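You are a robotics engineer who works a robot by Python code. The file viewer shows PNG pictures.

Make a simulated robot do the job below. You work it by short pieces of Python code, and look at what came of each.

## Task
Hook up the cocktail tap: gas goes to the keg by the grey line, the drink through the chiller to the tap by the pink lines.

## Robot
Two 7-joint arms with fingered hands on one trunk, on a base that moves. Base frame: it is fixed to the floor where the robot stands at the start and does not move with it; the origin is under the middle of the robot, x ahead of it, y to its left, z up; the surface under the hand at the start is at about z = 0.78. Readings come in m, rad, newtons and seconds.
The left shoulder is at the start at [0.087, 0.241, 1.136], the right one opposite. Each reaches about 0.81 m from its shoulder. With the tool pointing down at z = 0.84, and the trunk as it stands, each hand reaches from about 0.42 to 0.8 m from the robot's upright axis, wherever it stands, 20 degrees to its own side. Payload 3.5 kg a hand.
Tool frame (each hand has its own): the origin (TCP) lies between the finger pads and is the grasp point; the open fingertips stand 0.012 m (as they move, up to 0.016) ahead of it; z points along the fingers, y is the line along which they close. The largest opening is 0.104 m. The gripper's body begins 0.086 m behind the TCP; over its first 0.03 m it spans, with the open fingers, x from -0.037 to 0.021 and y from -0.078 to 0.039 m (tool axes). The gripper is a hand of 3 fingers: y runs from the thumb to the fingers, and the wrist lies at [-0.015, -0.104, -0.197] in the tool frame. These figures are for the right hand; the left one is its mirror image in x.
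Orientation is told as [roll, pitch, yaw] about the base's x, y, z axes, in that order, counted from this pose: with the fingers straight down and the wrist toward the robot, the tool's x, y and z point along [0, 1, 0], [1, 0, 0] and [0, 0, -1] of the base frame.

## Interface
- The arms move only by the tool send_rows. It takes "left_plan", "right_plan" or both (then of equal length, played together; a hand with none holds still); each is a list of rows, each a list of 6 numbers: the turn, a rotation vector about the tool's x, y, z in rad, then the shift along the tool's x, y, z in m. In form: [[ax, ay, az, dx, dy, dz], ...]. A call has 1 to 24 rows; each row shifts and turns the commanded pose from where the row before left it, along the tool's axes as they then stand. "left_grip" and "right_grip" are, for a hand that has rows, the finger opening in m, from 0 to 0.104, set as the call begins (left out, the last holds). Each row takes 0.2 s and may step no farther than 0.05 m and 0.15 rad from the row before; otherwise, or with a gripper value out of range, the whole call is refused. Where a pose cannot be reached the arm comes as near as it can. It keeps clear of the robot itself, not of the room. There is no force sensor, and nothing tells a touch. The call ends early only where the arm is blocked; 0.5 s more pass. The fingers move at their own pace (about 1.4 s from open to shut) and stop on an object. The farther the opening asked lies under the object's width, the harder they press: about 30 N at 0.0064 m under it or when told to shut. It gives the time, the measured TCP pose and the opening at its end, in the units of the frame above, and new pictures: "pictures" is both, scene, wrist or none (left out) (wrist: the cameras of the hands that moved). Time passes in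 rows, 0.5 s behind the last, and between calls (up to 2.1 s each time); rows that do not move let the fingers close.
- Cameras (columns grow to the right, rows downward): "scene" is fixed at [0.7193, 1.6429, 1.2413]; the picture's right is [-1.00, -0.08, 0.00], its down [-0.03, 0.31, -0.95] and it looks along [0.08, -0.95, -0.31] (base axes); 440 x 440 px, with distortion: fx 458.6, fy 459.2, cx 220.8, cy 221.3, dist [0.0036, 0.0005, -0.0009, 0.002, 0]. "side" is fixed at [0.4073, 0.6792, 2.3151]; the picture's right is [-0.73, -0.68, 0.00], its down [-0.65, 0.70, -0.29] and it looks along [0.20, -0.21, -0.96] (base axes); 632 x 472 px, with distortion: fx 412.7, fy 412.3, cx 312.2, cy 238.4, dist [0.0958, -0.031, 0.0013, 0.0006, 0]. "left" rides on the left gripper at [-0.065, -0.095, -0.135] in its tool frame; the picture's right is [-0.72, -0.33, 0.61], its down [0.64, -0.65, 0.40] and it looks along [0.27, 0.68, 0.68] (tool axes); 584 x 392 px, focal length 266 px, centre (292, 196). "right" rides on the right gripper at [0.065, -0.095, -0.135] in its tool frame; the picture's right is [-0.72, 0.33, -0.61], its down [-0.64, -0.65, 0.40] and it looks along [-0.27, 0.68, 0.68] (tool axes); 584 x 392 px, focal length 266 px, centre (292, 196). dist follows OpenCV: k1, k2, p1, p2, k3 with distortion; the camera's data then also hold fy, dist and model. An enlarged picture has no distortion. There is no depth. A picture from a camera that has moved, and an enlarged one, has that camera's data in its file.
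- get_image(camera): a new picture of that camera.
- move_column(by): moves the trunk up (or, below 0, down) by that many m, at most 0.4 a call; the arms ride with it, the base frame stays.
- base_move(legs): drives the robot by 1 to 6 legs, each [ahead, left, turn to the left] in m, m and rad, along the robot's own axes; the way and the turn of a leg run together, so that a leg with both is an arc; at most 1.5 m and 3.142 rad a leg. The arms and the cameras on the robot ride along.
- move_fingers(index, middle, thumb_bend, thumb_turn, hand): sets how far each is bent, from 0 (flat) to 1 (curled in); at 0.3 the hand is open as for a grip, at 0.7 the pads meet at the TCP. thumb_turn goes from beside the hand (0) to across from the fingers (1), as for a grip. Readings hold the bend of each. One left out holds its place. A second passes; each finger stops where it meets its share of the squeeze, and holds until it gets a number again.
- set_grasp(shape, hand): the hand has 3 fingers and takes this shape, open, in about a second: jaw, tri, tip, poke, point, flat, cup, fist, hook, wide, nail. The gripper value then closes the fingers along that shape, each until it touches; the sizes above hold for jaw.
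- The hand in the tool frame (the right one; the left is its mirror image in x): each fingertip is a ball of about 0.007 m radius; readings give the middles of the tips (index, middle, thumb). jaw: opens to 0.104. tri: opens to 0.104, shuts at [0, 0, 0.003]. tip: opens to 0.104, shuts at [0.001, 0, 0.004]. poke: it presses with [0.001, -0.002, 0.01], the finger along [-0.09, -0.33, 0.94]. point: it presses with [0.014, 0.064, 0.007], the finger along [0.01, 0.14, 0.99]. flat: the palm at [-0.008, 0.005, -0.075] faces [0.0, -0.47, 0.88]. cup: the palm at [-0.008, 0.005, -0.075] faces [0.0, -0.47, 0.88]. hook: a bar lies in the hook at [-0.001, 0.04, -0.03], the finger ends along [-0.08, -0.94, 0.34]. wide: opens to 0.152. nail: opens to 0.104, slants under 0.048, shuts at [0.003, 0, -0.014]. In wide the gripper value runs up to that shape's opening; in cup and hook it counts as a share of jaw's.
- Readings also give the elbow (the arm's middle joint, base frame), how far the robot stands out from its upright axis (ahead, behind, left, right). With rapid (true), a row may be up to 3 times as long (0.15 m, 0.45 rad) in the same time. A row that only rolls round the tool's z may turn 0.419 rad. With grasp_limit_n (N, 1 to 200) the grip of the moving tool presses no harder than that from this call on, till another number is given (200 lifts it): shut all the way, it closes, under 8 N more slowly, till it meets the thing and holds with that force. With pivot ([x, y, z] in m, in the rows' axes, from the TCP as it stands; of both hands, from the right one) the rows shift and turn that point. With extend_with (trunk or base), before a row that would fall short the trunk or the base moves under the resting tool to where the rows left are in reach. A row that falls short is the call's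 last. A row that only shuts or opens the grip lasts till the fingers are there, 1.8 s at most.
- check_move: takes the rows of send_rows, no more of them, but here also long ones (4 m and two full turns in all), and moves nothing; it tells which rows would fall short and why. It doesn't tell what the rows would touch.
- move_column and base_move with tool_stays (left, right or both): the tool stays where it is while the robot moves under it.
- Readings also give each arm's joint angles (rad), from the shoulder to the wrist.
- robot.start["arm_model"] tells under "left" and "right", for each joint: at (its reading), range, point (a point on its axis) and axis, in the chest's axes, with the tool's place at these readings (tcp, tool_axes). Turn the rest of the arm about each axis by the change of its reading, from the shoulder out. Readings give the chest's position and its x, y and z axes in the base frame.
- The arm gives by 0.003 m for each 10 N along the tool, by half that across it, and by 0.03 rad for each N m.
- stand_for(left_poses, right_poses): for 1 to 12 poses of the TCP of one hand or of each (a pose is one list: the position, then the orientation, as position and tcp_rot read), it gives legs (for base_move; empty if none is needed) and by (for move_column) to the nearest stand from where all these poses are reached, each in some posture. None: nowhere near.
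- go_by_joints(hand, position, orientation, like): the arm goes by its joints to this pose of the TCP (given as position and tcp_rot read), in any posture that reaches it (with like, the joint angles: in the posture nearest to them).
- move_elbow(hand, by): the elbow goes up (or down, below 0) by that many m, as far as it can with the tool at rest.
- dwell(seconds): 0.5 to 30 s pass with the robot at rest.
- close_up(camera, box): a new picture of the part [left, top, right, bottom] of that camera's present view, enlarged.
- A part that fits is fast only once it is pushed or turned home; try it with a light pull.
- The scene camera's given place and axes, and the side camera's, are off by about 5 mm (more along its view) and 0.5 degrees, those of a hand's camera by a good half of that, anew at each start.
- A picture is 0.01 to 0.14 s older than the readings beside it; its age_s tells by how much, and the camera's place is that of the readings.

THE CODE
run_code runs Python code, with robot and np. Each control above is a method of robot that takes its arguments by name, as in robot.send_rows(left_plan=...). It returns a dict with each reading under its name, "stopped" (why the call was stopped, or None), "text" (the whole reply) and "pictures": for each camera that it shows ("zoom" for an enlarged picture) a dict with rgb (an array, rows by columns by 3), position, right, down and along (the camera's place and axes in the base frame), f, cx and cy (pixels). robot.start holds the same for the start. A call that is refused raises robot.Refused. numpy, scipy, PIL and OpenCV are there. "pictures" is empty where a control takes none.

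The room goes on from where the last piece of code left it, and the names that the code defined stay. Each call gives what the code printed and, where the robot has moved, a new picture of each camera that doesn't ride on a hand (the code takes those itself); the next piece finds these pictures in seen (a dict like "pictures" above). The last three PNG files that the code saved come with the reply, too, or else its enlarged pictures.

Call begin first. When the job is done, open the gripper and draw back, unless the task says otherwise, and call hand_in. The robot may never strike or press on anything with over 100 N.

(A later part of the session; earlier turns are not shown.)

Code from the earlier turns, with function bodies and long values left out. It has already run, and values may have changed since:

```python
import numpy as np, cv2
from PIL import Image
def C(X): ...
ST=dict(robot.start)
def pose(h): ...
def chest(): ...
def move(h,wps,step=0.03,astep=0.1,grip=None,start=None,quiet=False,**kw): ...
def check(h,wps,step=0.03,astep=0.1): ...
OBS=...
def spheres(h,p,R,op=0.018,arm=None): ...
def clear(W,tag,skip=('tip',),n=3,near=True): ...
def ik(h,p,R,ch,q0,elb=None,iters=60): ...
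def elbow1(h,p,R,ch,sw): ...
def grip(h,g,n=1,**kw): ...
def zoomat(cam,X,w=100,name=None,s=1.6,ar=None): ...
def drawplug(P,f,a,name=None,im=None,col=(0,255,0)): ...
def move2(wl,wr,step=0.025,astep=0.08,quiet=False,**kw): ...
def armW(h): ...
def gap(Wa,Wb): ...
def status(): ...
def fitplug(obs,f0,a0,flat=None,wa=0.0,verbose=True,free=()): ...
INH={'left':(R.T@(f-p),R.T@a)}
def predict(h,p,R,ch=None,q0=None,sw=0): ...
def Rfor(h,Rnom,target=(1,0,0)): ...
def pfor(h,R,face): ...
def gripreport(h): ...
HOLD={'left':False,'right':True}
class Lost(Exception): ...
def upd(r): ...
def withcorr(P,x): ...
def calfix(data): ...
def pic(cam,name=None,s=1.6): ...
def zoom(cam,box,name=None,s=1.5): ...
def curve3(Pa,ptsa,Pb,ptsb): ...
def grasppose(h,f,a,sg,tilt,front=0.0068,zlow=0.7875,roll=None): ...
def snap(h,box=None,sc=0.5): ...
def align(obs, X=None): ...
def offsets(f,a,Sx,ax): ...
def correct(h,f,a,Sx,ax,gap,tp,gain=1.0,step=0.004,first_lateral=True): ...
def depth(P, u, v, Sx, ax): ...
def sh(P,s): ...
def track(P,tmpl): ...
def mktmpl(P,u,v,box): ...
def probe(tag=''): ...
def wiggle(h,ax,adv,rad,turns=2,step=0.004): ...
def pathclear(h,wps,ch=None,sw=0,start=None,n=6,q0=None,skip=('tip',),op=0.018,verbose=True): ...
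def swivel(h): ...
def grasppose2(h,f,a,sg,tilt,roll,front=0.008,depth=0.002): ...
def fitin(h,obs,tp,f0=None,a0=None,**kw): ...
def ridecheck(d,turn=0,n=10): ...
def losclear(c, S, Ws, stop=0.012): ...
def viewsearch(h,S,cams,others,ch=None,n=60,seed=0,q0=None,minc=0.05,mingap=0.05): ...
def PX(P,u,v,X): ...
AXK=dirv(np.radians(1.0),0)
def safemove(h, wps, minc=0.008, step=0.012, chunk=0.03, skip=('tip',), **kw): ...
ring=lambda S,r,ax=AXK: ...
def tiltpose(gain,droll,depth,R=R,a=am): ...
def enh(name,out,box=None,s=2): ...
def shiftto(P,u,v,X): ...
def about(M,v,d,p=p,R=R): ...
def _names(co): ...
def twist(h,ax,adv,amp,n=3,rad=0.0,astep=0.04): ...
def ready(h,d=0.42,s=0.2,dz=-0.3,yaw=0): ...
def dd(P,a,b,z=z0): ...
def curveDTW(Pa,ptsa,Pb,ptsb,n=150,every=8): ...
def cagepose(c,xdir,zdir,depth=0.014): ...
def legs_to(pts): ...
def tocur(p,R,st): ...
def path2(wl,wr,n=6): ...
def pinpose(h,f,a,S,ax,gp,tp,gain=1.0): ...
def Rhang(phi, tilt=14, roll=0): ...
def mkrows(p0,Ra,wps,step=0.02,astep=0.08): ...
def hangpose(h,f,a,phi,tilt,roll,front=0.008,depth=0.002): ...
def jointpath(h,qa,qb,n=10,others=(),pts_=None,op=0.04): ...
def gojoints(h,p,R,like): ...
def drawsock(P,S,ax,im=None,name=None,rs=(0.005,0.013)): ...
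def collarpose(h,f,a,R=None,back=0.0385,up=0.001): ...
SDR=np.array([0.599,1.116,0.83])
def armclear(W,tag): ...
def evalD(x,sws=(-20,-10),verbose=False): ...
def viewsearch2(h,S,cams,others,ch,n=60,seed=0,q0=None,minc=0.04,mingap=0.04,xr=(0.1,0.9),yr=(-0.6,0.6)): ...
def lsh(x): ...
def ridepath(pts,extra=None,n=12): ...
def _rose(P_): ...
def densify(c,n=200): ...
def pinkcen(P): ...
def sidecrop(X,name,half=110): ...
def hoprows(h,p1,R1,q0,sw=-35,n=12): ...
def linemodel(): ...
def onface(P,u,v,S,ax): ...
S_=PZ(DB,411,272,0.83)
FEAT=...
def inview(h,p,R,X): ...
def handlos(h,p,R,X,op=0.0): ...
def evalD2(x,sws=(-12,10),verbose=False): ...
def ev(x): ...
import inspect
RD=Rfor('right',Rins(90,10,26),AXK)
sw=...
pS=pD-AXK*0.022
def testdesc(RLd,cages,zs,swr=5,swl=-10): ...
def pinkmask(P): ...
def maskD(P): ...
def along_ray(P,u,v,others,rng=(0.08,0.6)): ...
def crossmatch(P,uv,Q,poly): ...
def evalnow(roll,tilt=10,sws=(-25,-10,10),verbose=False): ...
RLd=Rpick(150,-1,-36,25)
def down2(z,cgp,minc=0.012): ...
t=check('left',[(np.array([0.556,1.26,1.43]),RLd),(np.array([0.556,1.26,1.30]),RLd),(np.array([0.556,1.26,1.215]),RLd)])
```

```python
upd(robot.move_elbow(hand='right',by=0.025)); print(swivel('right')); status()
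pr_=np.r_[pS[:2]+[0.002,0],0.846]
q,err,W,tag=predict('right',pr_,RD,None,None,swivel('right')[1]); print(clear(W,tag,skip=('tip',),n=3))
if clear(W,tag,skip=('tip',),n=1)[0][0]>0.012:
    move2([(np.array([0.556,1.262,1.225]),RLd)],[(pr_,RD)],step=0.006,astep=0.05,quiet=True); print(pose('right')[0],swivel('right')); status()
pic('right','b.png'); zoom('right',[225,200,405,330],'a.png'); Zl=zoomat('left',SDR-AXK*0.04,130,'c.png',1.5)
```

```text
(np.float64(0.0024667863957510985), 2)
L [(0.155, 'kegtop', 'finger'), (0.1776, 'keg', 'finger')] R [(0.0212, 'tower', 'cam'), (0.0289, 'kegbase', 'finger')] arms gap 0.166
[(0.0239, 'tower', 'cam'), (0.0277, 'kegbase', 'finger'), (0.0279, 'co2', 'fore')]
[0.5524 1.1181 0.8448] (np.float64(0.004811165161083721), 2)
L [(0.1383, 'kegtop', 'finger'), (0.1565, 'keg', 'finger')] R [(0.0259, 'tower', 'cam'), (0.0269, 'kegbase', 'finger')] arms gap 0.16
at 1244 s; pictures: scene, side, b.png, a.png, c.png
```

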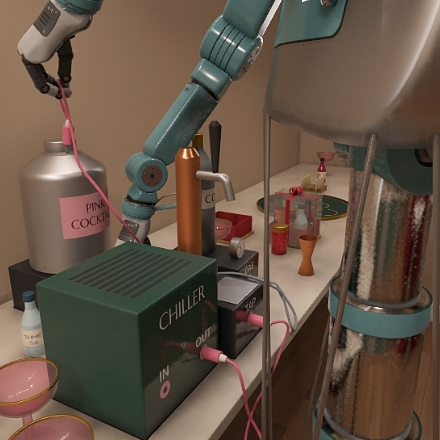

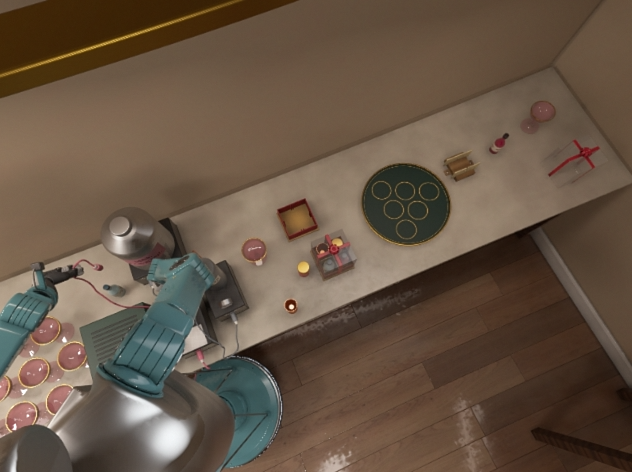

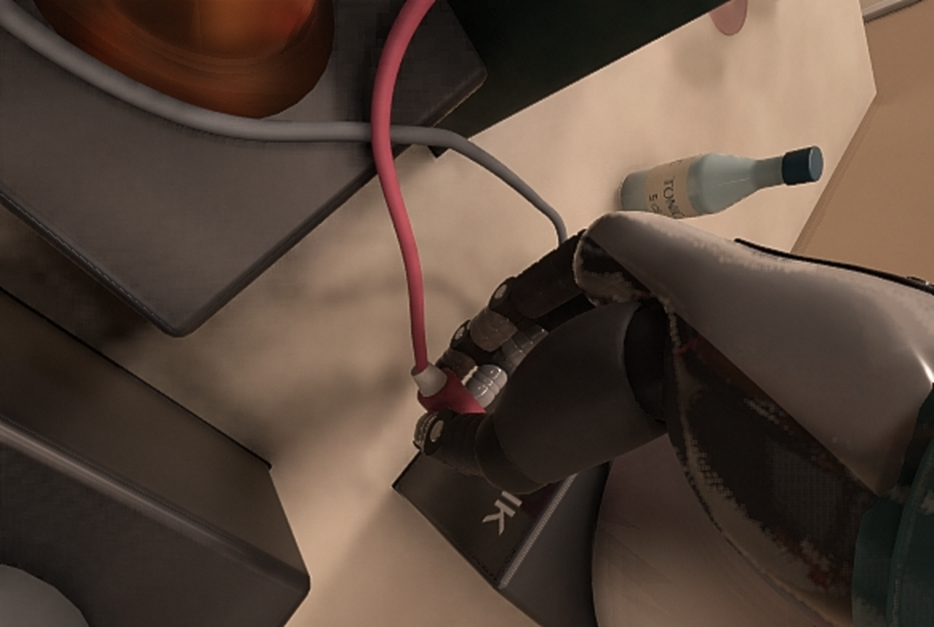

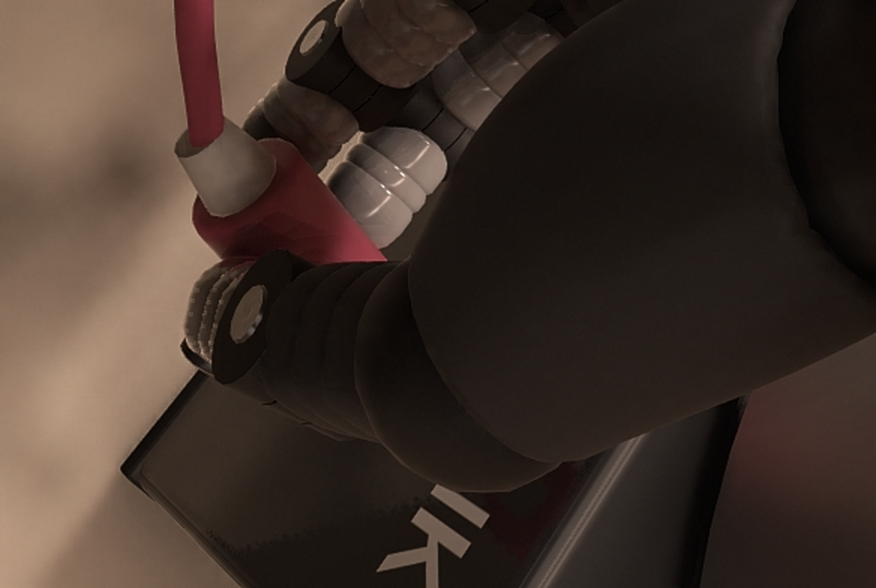

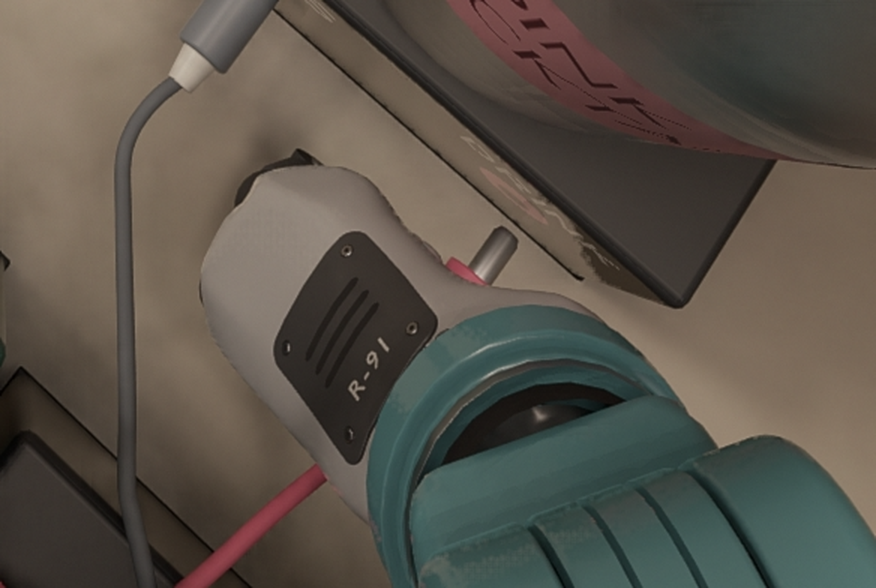

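```python
pr_=np.r_[pS[:2]+[0.003,0],0.8325]
q,err,W,tag=predict('right',pr_,RD,None,None,swivel('right')[1]); print(clear(W,tag,skip=('tip',),n=3))
if clear(W,tag,skip=('tip',),n=1)[0][0]>0.012:
    move2([(np.array([0.556,1.262,1.205]),RLd)],[(pr_,RD)],step=0.005,astep=0.05,quiet=True); print(pose('right')[0],swivel('right')); status()
tp=pose('right')
Pr=pic('right','b.png'); Zr=zoom('right',[225,200,405,330],'a.png'); Zl=zoomat('left',SDR-AXK*0.02,100,'c.png',1.5)
print(FEAT, S_, SDR, AXK)
```

```text
[(0.0245, 'tower', 'cam'), (0.0257, 'co2', 'fore'), (0.0267, 'kegbase', 'finger')]
[0.5521 1.1182 0.8323] (np.float64(0.0030831562411526474), 2)
L [(0.1273, 'kegtop', 'finger'), (0.1407, 'keg', 'finger')] R [(0.0244, 'co2', 'fore'), (0.0246, 'tower', 'cam')] arms gap 0.152
{'Kb': array([ 0.0005, -0.0268,  0.0204]), 'Kt': array([ 0.0005, -0.0261,  0.0323]), 'corner': array([ 0.0007, -0.0419, -0.051 ]), 'Db': array([-0.0005,  0.0262,  0.022 ]), 'Dt': array([-0.0005,  0.0261,  0.0332])} [0.5982 1.1156 0.83  ] [0.599 1.116 0.83 ] [0.9998 0.0175 0.    ]
at 1247 s; pictures: scene, side, b.png, a.png, c.png
```

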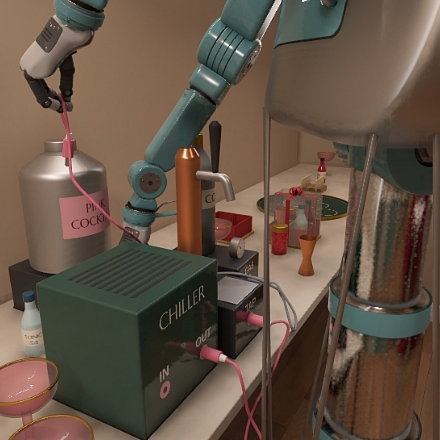

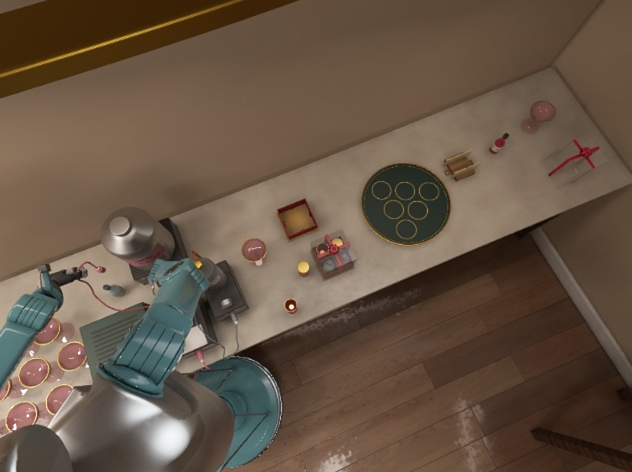

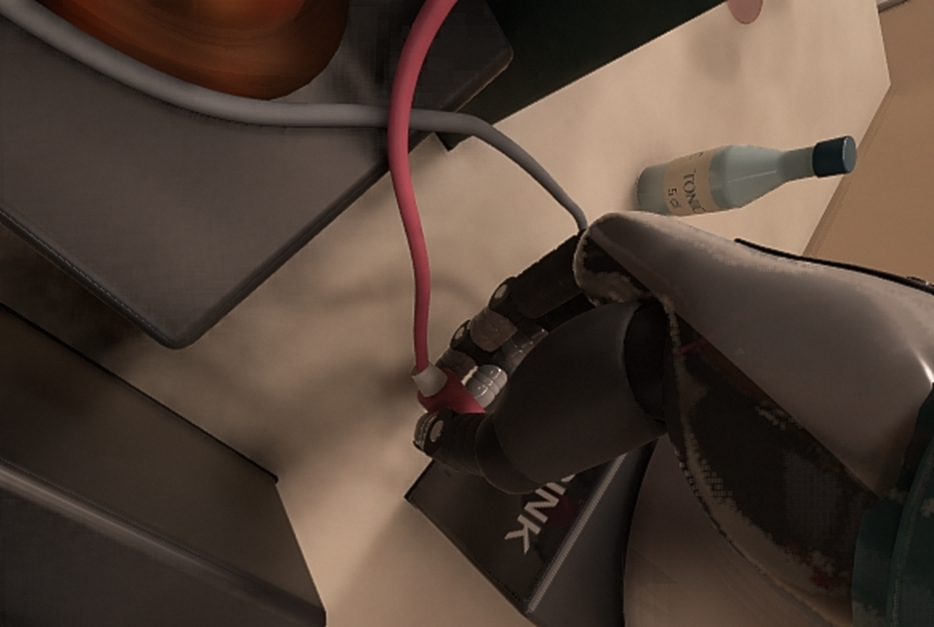

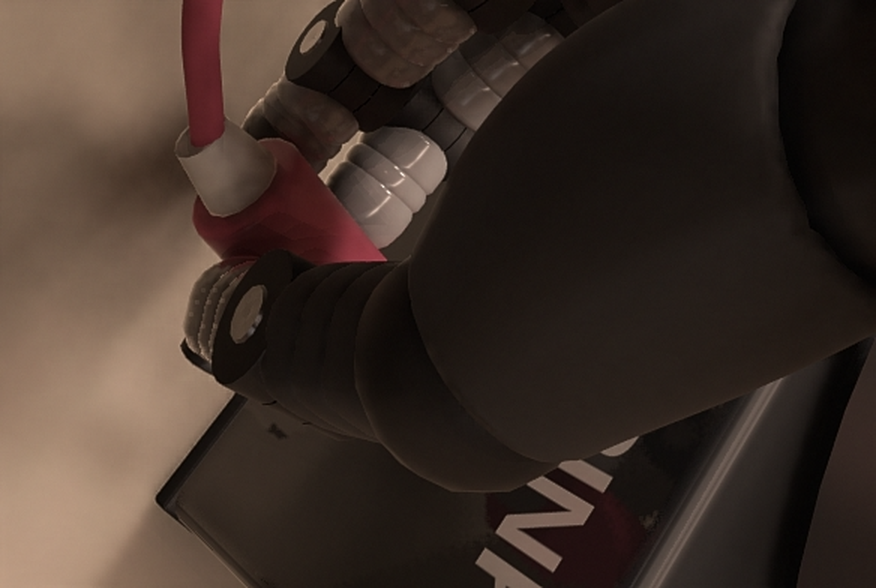

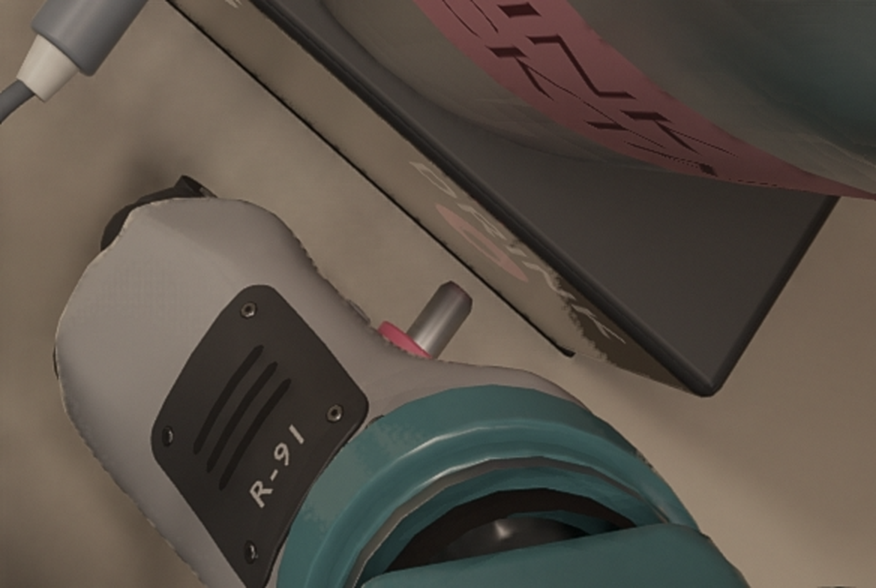

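```python
def crop(P,box,name,k=4):
    s=P['_s']; im=Image.fromarray(P['rgb']).resize((int(P['rgb'].shape[1]*s),int(P['rgb'].shape[0]*s)),Image.LANCZOS).crop(box)
    a=np.array(im.resize((im.size[0]*k,im.size[1]*k),Image.LANCZOS)).astype(float); a=np.clip((a/255)**0.75*255*1.15,0,255).astype(np.uint8); Image.fromarray(a).save(name)
Zk=zoom('right',[240,280,380,374],'a.png',1.5)
f=tp[0]+tp[1]@INH['right'][0]; a=tp[1]@INH['right'][1]; print(f,a)
im=drawplug(Zl,f,a); drawsock(Zl,S_,AXK,im,'b.png',rs=(0.0045,0.012))
crop(Zl,(360,180,560,380),'c.png',4)
print(C(Zl['position']),C(Zk['position']))
```

```text
[0.5726 1.1154 0.8303] [ 0.9999  0.0153 -0.0032]
[0.525 1.254 1.379] [0.4586 1.0845 0.979 ]
at 1247 s; pictures: a.png, b.png, c.png
```

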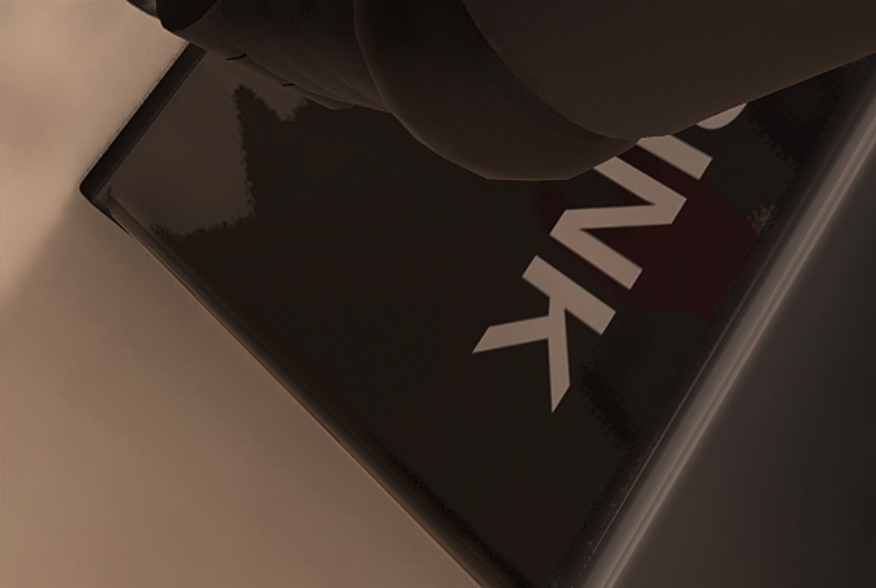

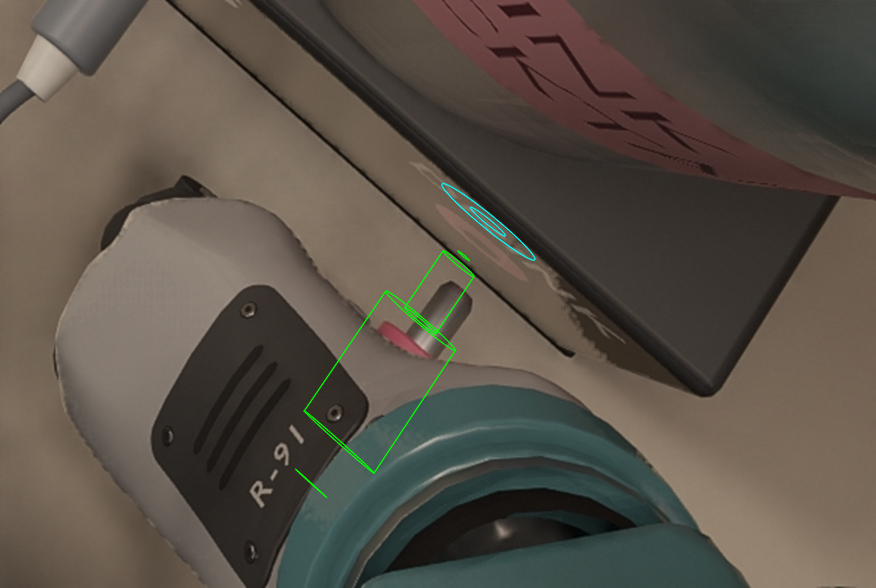

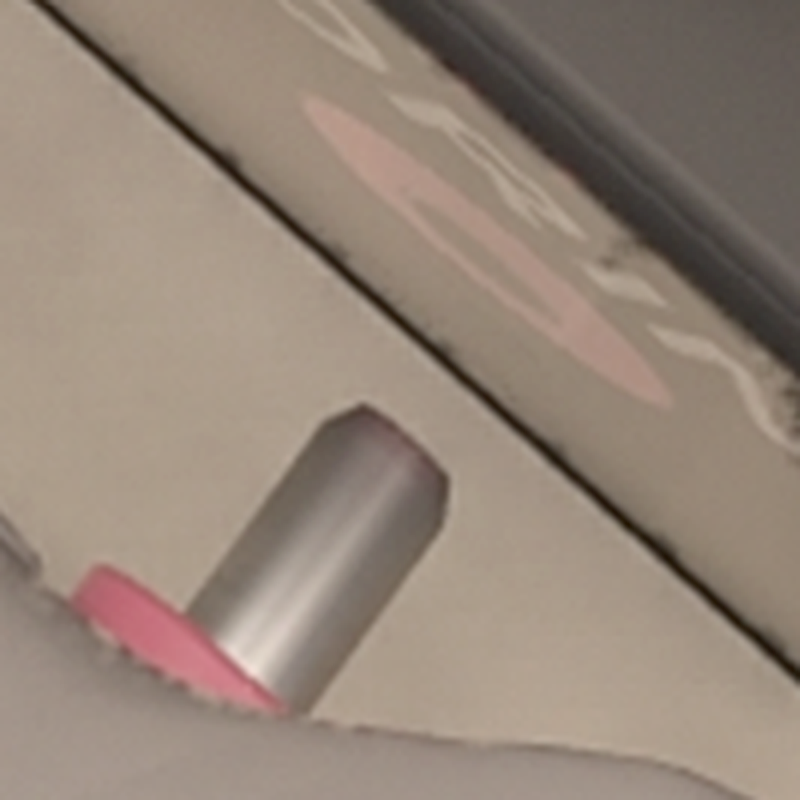

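```python
for k,(u,v) in {'Kb':(473,352),'Kt':(552,411),'corner':(80,189)}.items(): print(k,(onface(Zk,u,v,S_,AXK)-FEAT[k]).round(4))
cv=lambda u,v,o=(360,180),k=4:(o[0]+(u+0.5)/k-0.5,o[1]+(v+0.5)/k-0.5)
Sx=np.mean([onface(Zk,u,v,S_,AXK)-FEAT[k] for k,(u,v) in {'Kb':(473,352),'Kt':(552,411)}.items()],0); print('S',Sx)
Zl2=shiftto(Zl,*cv(487.5,252),Sx)
crop(Zr,(150,90,400,300),'a.png',3)
obs=[(Zl2,'p',*cv(188,612)),(Zl2,'p',*cv(315,428)),(Zl2,'p',*cv(303,712)),(Zl2,'p',*cv(440,525)),(Zl2,'fc',*cv(103,566)),(Zl2,'fc',*cv(160,592)),
     (Zr,-0.040,199,141),(Zr,'b',305,163),(Zr,'b',383,258),(Zr,'b',200,243)]
INH0=INH['right']
f,a=fitplug(obs,f,a); offsets(f,a,Sx,AXK)
im=drawplug(Zl2,f,a); drawsock(Zl2,Sx,AXK,im,'b.png',rs=(0.0045,0.012)); drawplug(Zr,f,a,'c.png');
```

```text
Kb [0.5982 1.1159 0.8307]
Kt [0.5982 1.1156 0.8307]
corner [0.5982 1.1158 0.8311]
S [0.5982 1.1157 0.8307]
face [0.5725 1.1138 0.8296] axis [ 0.9993 -0.0326 -0.0168] heading -1.9 elev -1.0 rms mm 0.14 shift []
gap mm 9.2 lateral mm [ 0.  -2.3 -1.4] angle deg [ 0.  -1.   2.9]
at 1247 s; pictures: a.png, b.png, c.png
```

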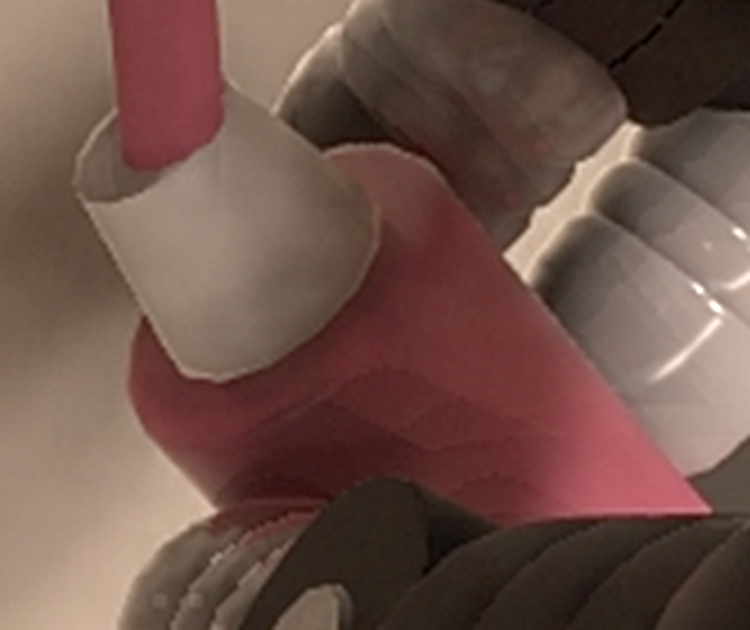

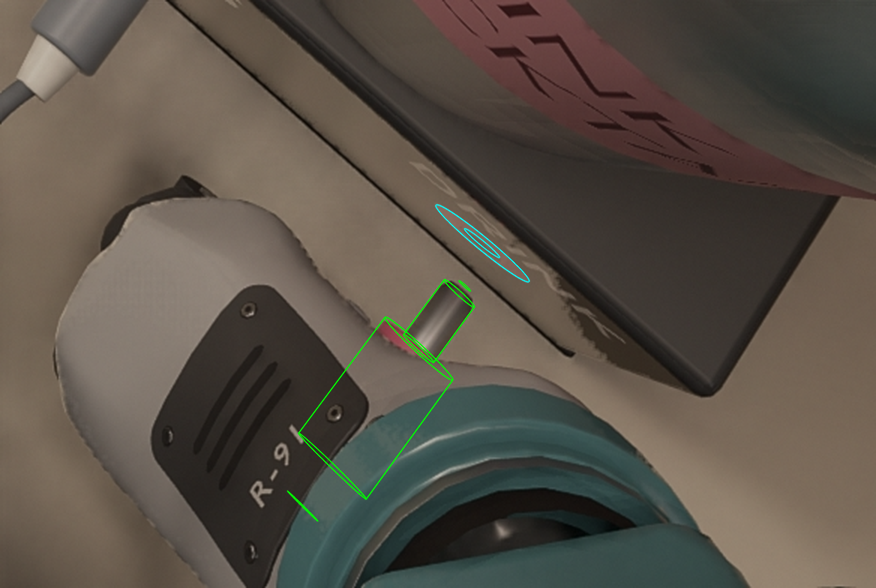

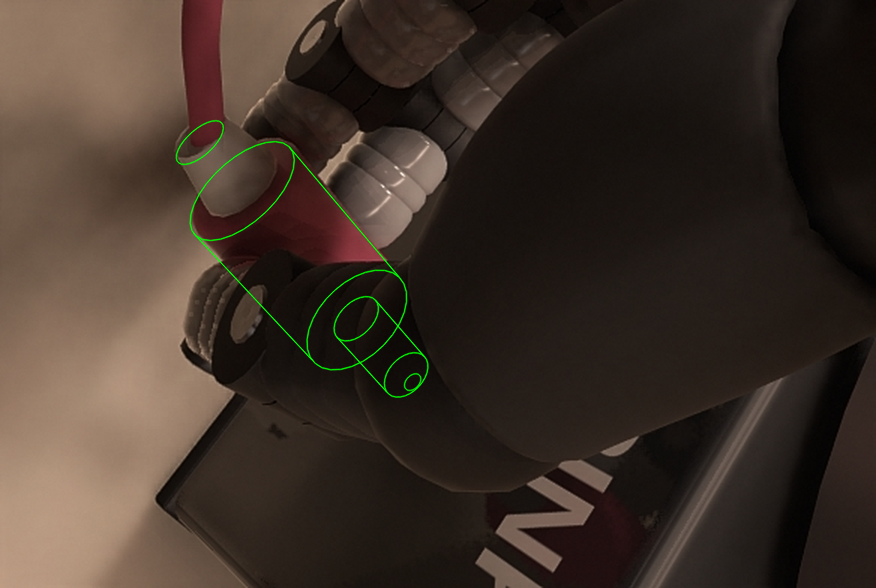

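```python
INH['right']=(tp[1].T@(f-tp[0]),tp[1].T@a); gripreport('right')
p1,R1=pinpose('right',f,a,Sx,AXK,0.003,tp)
for d in (0,0.013):
    q,err,W,tag=predict('right',p1+AXK*d,R1,None,None,swivel('right')[1]); print(q.round(2),err,clear(W,tag,skip=('tip',),n=4))
move('right',[(p1,R1)],step=0.003,astep=0.02); status()
tp=pose('right'); f=tp[0]+tp[1]@INH['right'][0]; a=tp[1]@INH['right'][1]; offsets(f,a,Sx,AXK)
Zr=zoom('right',[225,200,405,330]); Zk=zoom('right',[240,280,380,374],'a.png',1.5); Zl=zoomat('left',SDR-AXK*0.02,100,None,1.5)
crop(Zl,(360,180,560,380),'c.png',4); drawplug(Zr,f,a,'b.png');
```

```text
right along [-24.9982  -8.4278 -19.9304] above axis [-1.3829  2.3987  1.0012] radial [14.4186 15.4623 12.1502]
[ 0.38  0.55 -1.14  0.69  1.1  -0.37 -0.9 ] 7.101056309043418e-06 [(0.0221, 'kegbase', 'finger'), (0.0255, 'co2', 'fore'), (0.0262, 'tower', 'fore'), (0.0304, 'keg', 'finger')]
[ 0.42  0.52 -1.14  0.58  1.26 -0.37 -1.08] 1.763115538142501e-08 [(0.0091, 'kegbase', 'finger'), (0.0174, 'keg', 'finger'), (0.0287, 'tower', 'fore'), (0.0303, 'co2', 'fore')]
right at [0.5576 1.1186 0.8326] err mm [0.4 0.1 0.5] rot err 0.48 open 0.0126 q [ 0.38  0.56 -1.15  0.7   1.1  -0.38 -0.89]
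L [(0.1274, 'kegtop', 'finger'), (0.1409, 'keg', 'finger')] R [(0.0225, 'kegbase', 'finger'), (0.0256, 'co2', 'fore')] arms gap 0.15
gap mm 3.5 lateral mm [ 0.  -0.3 -0.7] angle deg [ 0.  -0.3  0.3]
at 1248 s; pictures: scene, side, a.png, c.png, b.png
```

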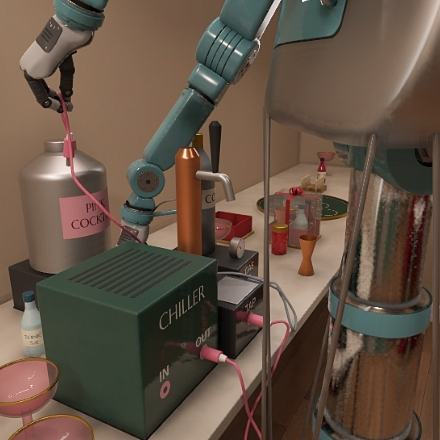

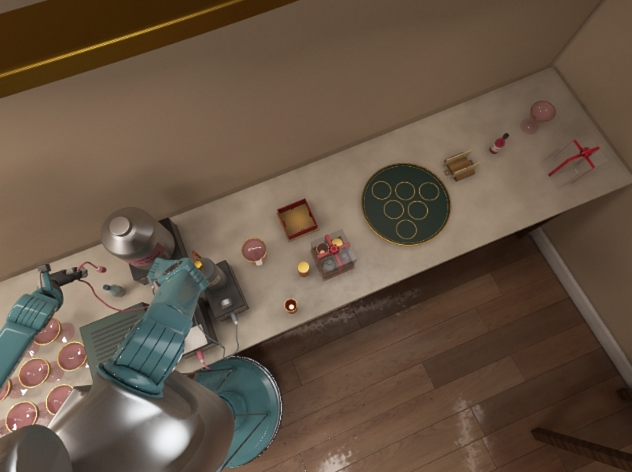

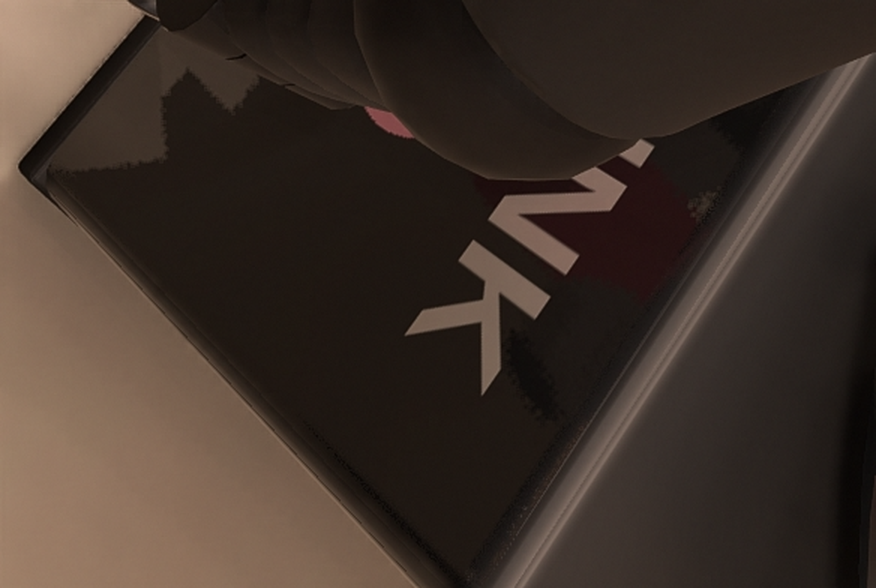

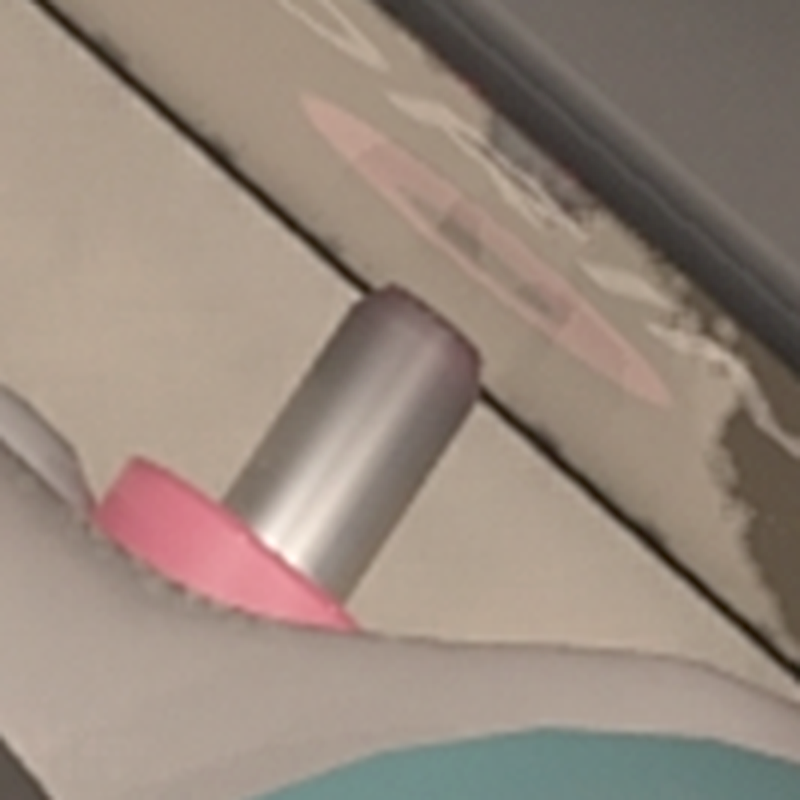

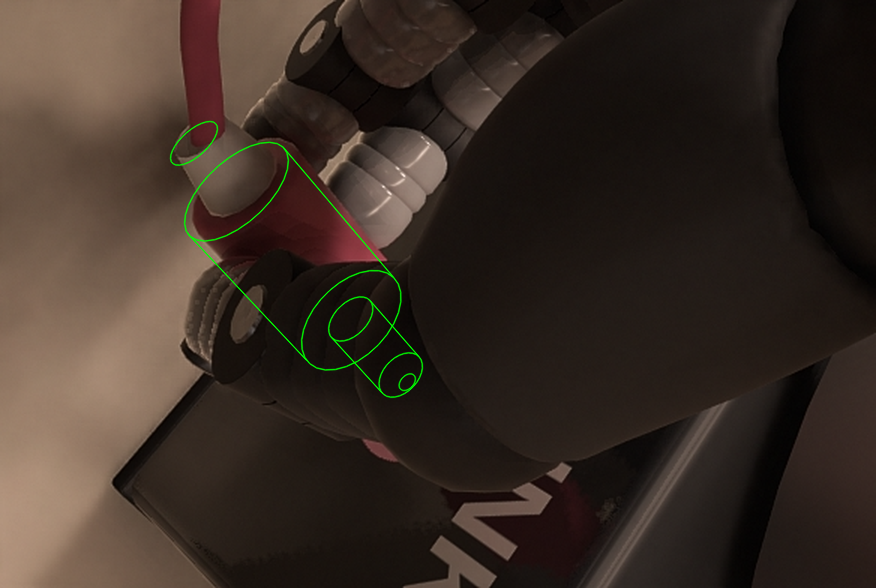

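```python
for k,(u,v) in {'Kb':(405,335),'Kt':(482,395),'corner':(19,167)}.items(): print(k,(onface(Zk,u,v,S_,AXK)-FEAT[k]).round(4))
Sx=np.mean([onface(Zk,u,v,S_,AXK)-FEAT[k] for k,(u,v) in {'Kb':(405,335),'Kt':(482,395)}.items()],0); print('S',Sx, C(Zk['position']),C(Zr['position']))
Zl2=shiftto(Zl,*cv(485,250),Sx)
obs=[(Zl2,'p',*cv(222,500)),(Zl2,'p',*cv(355,312)),(Zl2,'p',*cv(345,605)),(Zl2,'p',*cv(478,402)),(Zl2,'fc',*cv(137,457)),(Zl2,'fc',*cv(215,497)),(Zl2,'b',*cv(100,510)),
     (Zr,-0.040,199,141),(Zr,'b',305,163),(Zr,'b',383,258),(Zr,'b',200,243)]
f,a=fitplug(obs,f,a); offsets(f,a,Sx,AXK)
im=drawplug(Zl2,f,a); drawsock(Zl2,Sx,AXK,im,'b.png',rs=(0.0045,0.012)); im=drawplug(Zr,f,a); drawsock(Zr,Sx,AXK,im,'c.png',rs=(0.0045,0.012));
```

```text
Kb [0.5982 1.1157 0.8302]
Kt [0.5982 1.1154 0.8303]
corner [0.5982 1.1156 0.8306]
S [0.5982 1.1156 0.8303] [0.4643 1.0817 0.9792] [0.4643 1.0817 0.9792]
face [0.5781 1.1154 0.8314] axis [ 0.9999  0.0103 -0.0126] heading 0.6 elev -0.7 rms mm 0.12 shift []
gap mm 3.6 lateral mm [-0.   0.1  0.9] angle deg [ 0.  -0.7  0.4]
at 1248 s; pictures: b.png, c.png
```

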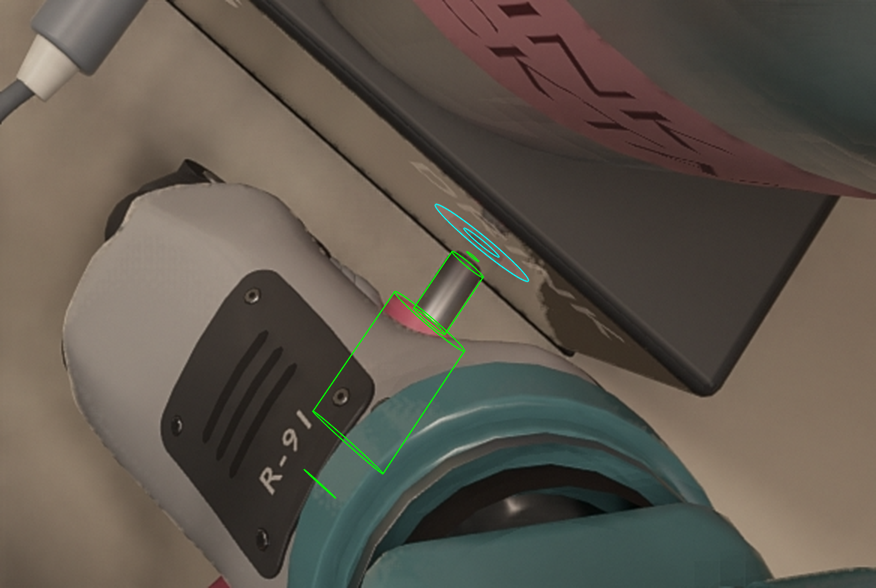

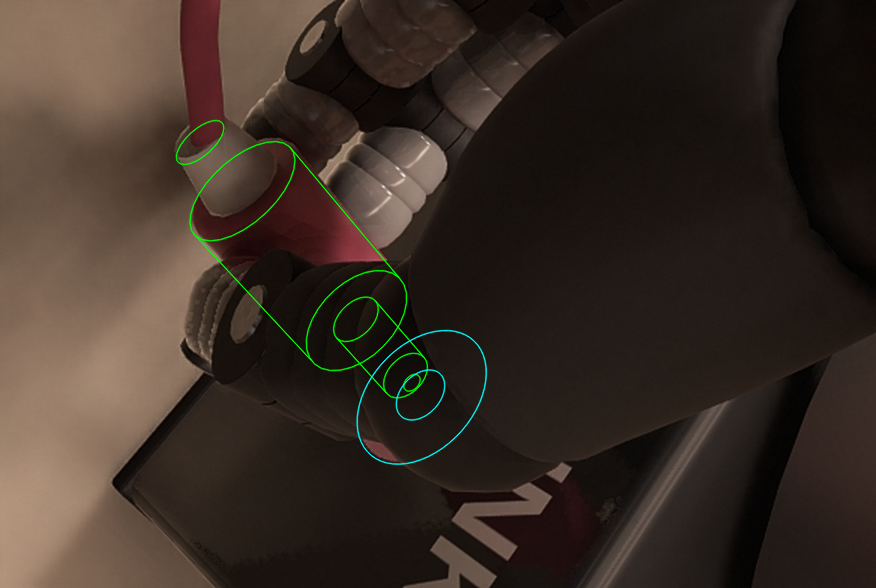

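```python
p0,R0_=pose('right'); pIns0=p0.copy()
move('right',[(p0+AXK*0.0085+[0,0,-0.0003],R0_)],step=0.0015,astep=0.02); status()
def lookD():
    global Zr,Zl
    Zr=zoom('right',[225,200,405,330],'b.png'); Zl=zoomat('left',SDR-AXK*0.02,100,None,1.5); crop(Zl,(360,160,560,360),'c.png',4)
lookD(); print(ST['right_fingertips'])
```

```text
right at [0.5653 1.1182 0.8322] err mm [0.8 0.5 0.1] rot err 0.0 open 0.0126 q [ 0.4   0.53 -1.13  0.62  1.21 -0.37 -1.02]
L [(0.1276, 'kegtop', 'finger'), (0.141, 'keg', 'finger')] R [(0.0147, 'kegbase', 'finger'), (0.0231, 'keg', 'finger')] arms gap 0.147
[[0.0054, 0.0121, 0.0039], [-0.0116, 0.0129, 0.0042], [0.0001, -0.0144, 0.0028]]
at 1250 s; pictures: scene, side, b.png, c.png
```

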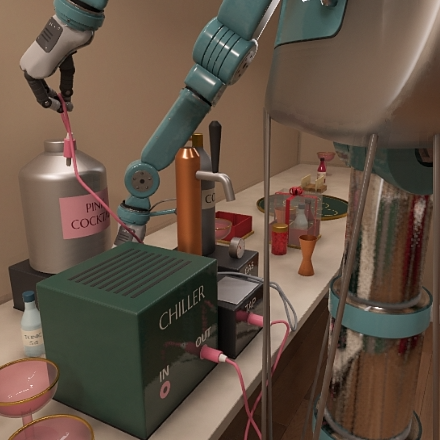

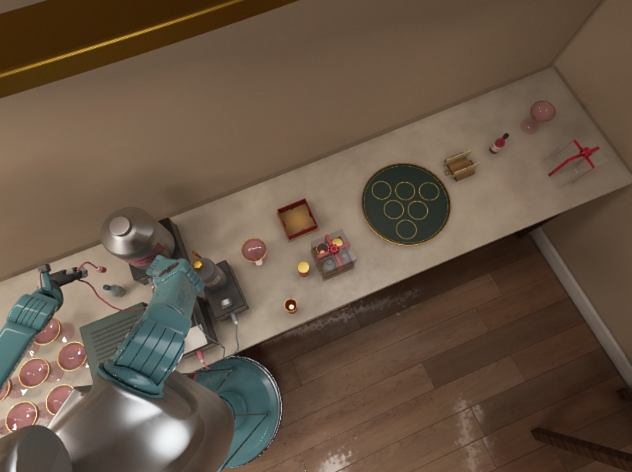

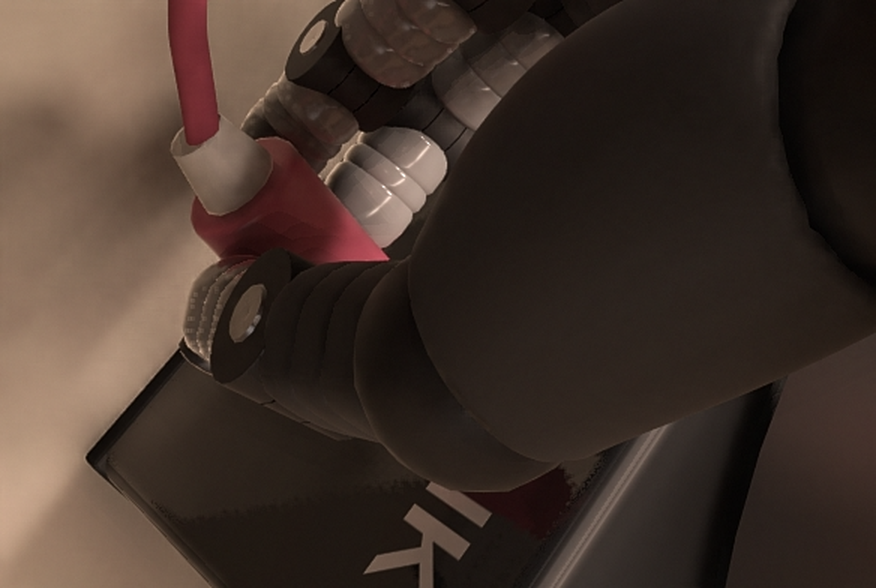

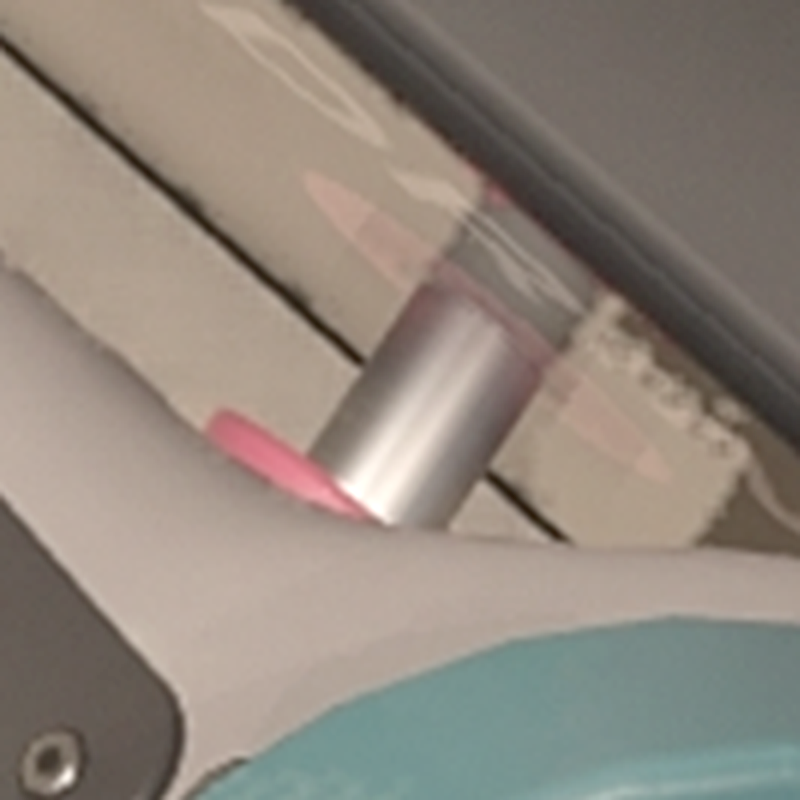

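```python
p0,R0_=pose('right')
move('right',[(p0+AXK*0.0025+[0,0.0003,0],R0_)],step=0.0015,astep=0.02)
twist('right',AXK,0.004,2.0,n=2); status(); lookD(); print((pose('right')[0]-pIns0)*1000)
```

```text
right at [0.5667 1.1191 0.834 ] err mm [ 1.2 -0.6 -1.8] rot err 0.17 open 0.0127 q [ 0.41  0.52 -1.13  0.61  1.23 -0.38 -1.05]
twist 0.004 2.0 moved [ 5.9 -1.3 -1.7] at [0.5726 1.1179 0.8323] 0.0124 [[0.0054, 0.0121, 0.0039], [-0.0116, 0.0129, 0.0042], [0.0001, -0.0144, 0.0028]]
L [(0.1276, 'kegtop', 'finger'), (0.1412, 'keg', 'finger')] R [(0.0076, 'kegbase', 'finger'), (0.0161, 'keg', 'finger')] arms gap 0.142
[15.0111 -0.6832 -0.3   ]
at 1254 s; pictures: scene, side, b.png, c.png
```

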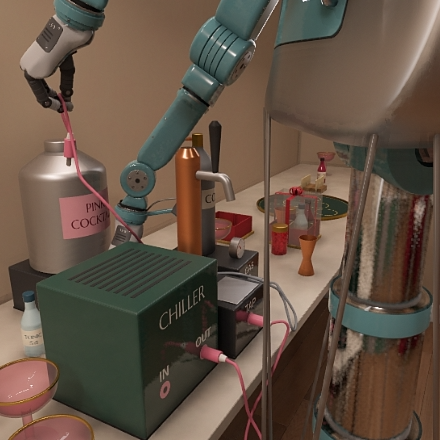

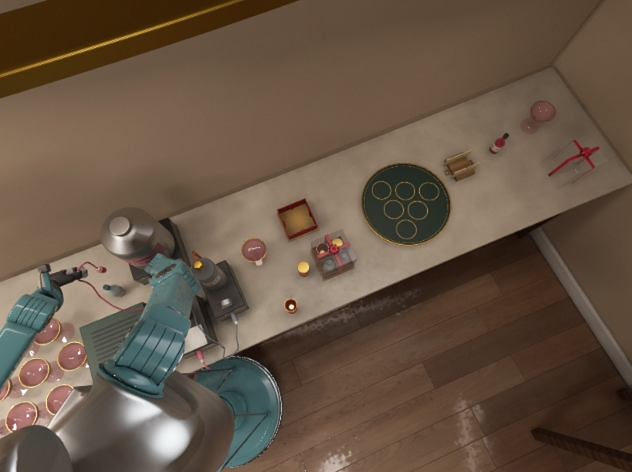

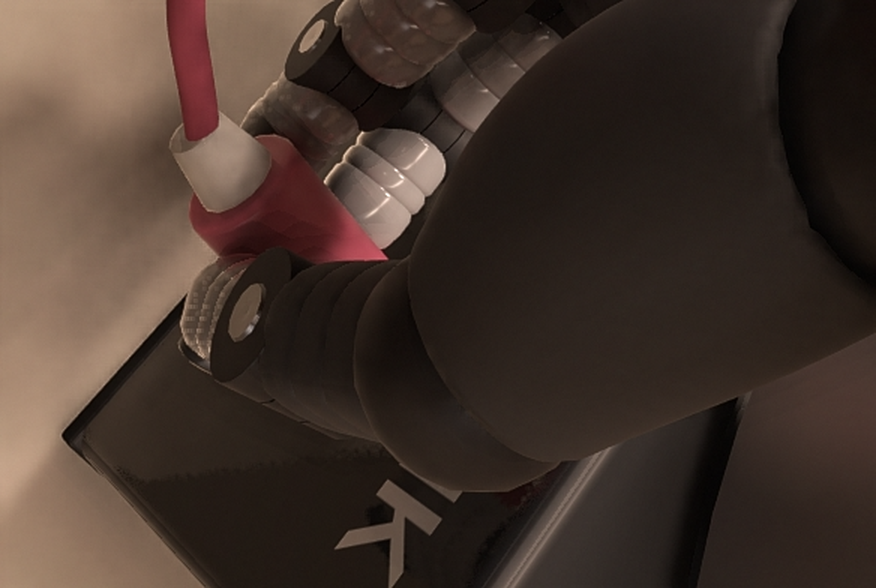

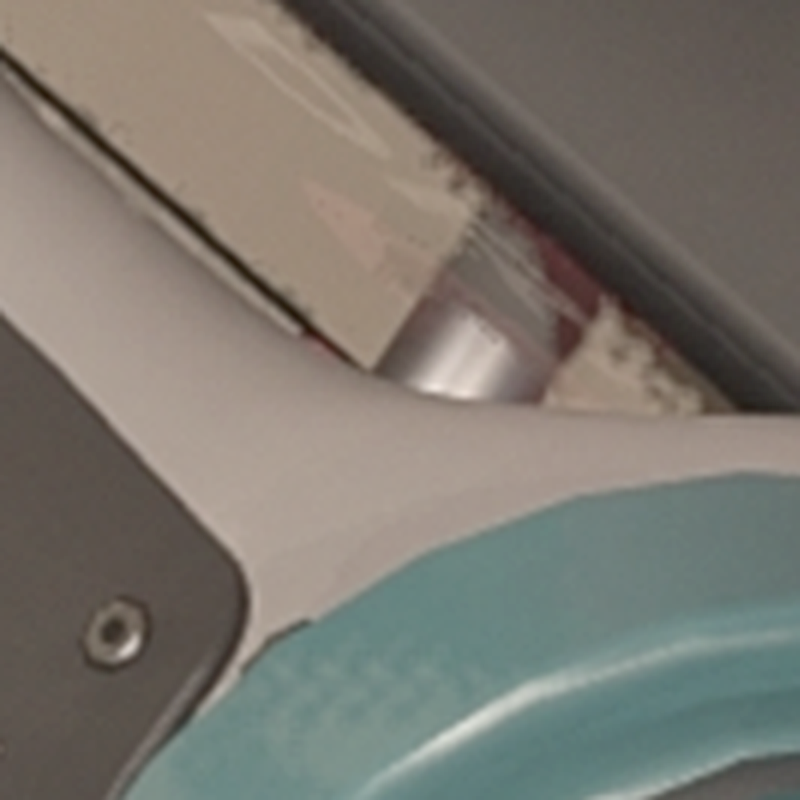

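```python
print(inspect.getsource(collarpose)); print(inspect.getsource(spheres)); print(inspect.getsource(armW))
p0,R0_=pose('right'); sw=swivel('right')[1]
pUp=p0+[-0.014,0,0.04]
HOLD['right']=False
for op in (0.032,0.104):
    q,err,pts,axs=ik('right',pUp,R0_,chest(),ST['right_joint angles'],elbow1('right',pUp,R0_,chest(),sw)[0]); W,tag=spheres('right',pUp,R0_,op=op,arm=(pts,axs)); print(op,clear(W,tag,skip=(),n=5))
HOLD['right']=True
print([o for o in OBS if 'plug' in str(o).lower() or 'grey' in str(o).lower()])
```

```text
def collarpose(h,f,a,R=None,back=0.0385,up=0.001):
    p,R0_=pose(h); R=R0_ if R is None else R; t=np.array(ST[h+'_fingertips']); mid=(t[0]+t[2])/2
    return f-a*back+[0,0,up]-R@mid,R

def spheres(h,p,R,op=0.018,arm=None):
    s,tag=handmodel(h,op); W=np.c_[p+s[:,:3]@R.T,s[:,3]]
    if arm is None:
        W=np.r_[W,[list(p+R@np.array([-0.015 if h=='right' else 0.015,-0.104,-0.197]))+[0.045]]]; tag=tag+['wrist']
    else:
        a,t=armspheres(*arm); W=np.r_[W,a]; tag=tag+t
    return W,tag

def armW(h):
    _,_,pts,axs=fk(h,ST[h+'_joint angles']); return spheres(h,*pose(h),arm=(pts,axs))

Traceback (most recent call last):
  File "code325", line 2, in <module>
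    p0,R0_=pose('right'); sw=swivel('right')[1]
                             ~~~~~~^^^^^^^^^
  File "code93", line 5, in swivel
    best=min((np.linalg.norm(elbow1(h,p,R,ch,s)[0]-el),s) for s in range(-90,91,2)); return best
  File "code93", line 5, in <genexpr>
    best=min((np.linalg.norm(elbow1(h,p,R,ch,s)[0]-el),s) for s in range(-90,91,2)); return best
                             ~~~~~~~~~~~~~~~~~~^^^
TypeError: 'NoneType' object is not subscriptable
at 1254 s; pictures: none, as the robot has not moved
```

```python
print(ST['right_joint angles'],chest()[0])
_sw0=swivel; LASTSW={'left':20,'right':2}
def swivel(h):
    try: r=_sw0(h); LASTSW[h]=r[1]; return r
    except TypeError: return (0.0,LASTSW[h])
p0,R0_=pose('right'); sw=2
pUp=p0+[-0.014,0,0.04]
HOLD['right']=False
for op in (0.032,0.104):
    q,err,pts,axs=ik('right',pUp,R0_,chest(),ST['right_joint angles'],elbow1('right',pUp,R0_,chest(),sw)[0]); W,tag=spheres('right',pUp,R0_,op=op,arm=(pts,axs)); print(op,clear(W,tag,skip=(),n=5))
HOLD['right']=True
```

```text
[0.419, 0.503, -1.119, 0.559, 1.271, -0.382, -1.117] [0.0639 1.2202 1.5309]
0.032 [(0.0214, 'kegbase', 'tip'), (0.0295, 'keg', 'finger'), (0.0324, 'tower', 'cam'), (0.0352, 'valve', 'fore'), (0.0366, 'co2', 'cam')]
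0.104 [(0.0223, 'kegbase', 'tip'), (0.0262, 'gasbase', 'tip'), (0.0295, 'keg', 'tip'), (0.0324, 'tower', 'cam'), (0.0352, 'valve', 'fore')]
at 1254 s; pictures: none, as the robot has not moved
```

```python
p0,R0_=pose('right'); RDi=R0_.copy()
move('right',[(p0-AXK*0.001,R0_)],step=0.0015,quiet=True)
HOLD['right']=False
grip('right',0.032,n=1)
zoom('right',[225,200,405,330],'a.png')
p0,_=pose('right')
move('right',[(p0+[-0.004,0,0.018],RDi),(p0+[-0.014,0,0.04],RDi)],step=0.006); status()
Zr=zoom('right',[200,190,400,324],'b.png'); Zl=zoomat('left',SDR-AXK*0.02,100,'c.png',1.5)
```

```text
right open 0.0304 tips [[0.0067, 0.023, 0.0046], [-0.0103, 0.0229, 0.0047], [-0.0007, -0.0228, 0.003]] bend [0.57, 0.58, 0.58, 1.0]
right at [0.5586 1.1163 0.873 ] err mm [ 0.3  1.7 -0.6] rot err 0.22 open 0.0304 q [ 0.35  0.72 -1.12  1.04  0.85 -0.5  -0.58]
L [(0.1274, 'kegtop', 'finger'), (0.1409, 'keg', 'finger')] R [(0.0215, 'kegbase', 'finger'), (0.0301, 'keg', 'finger')] arms gap 0.135
at 1258 s; pictures: scene, side, a.png, b.png, c.png
```

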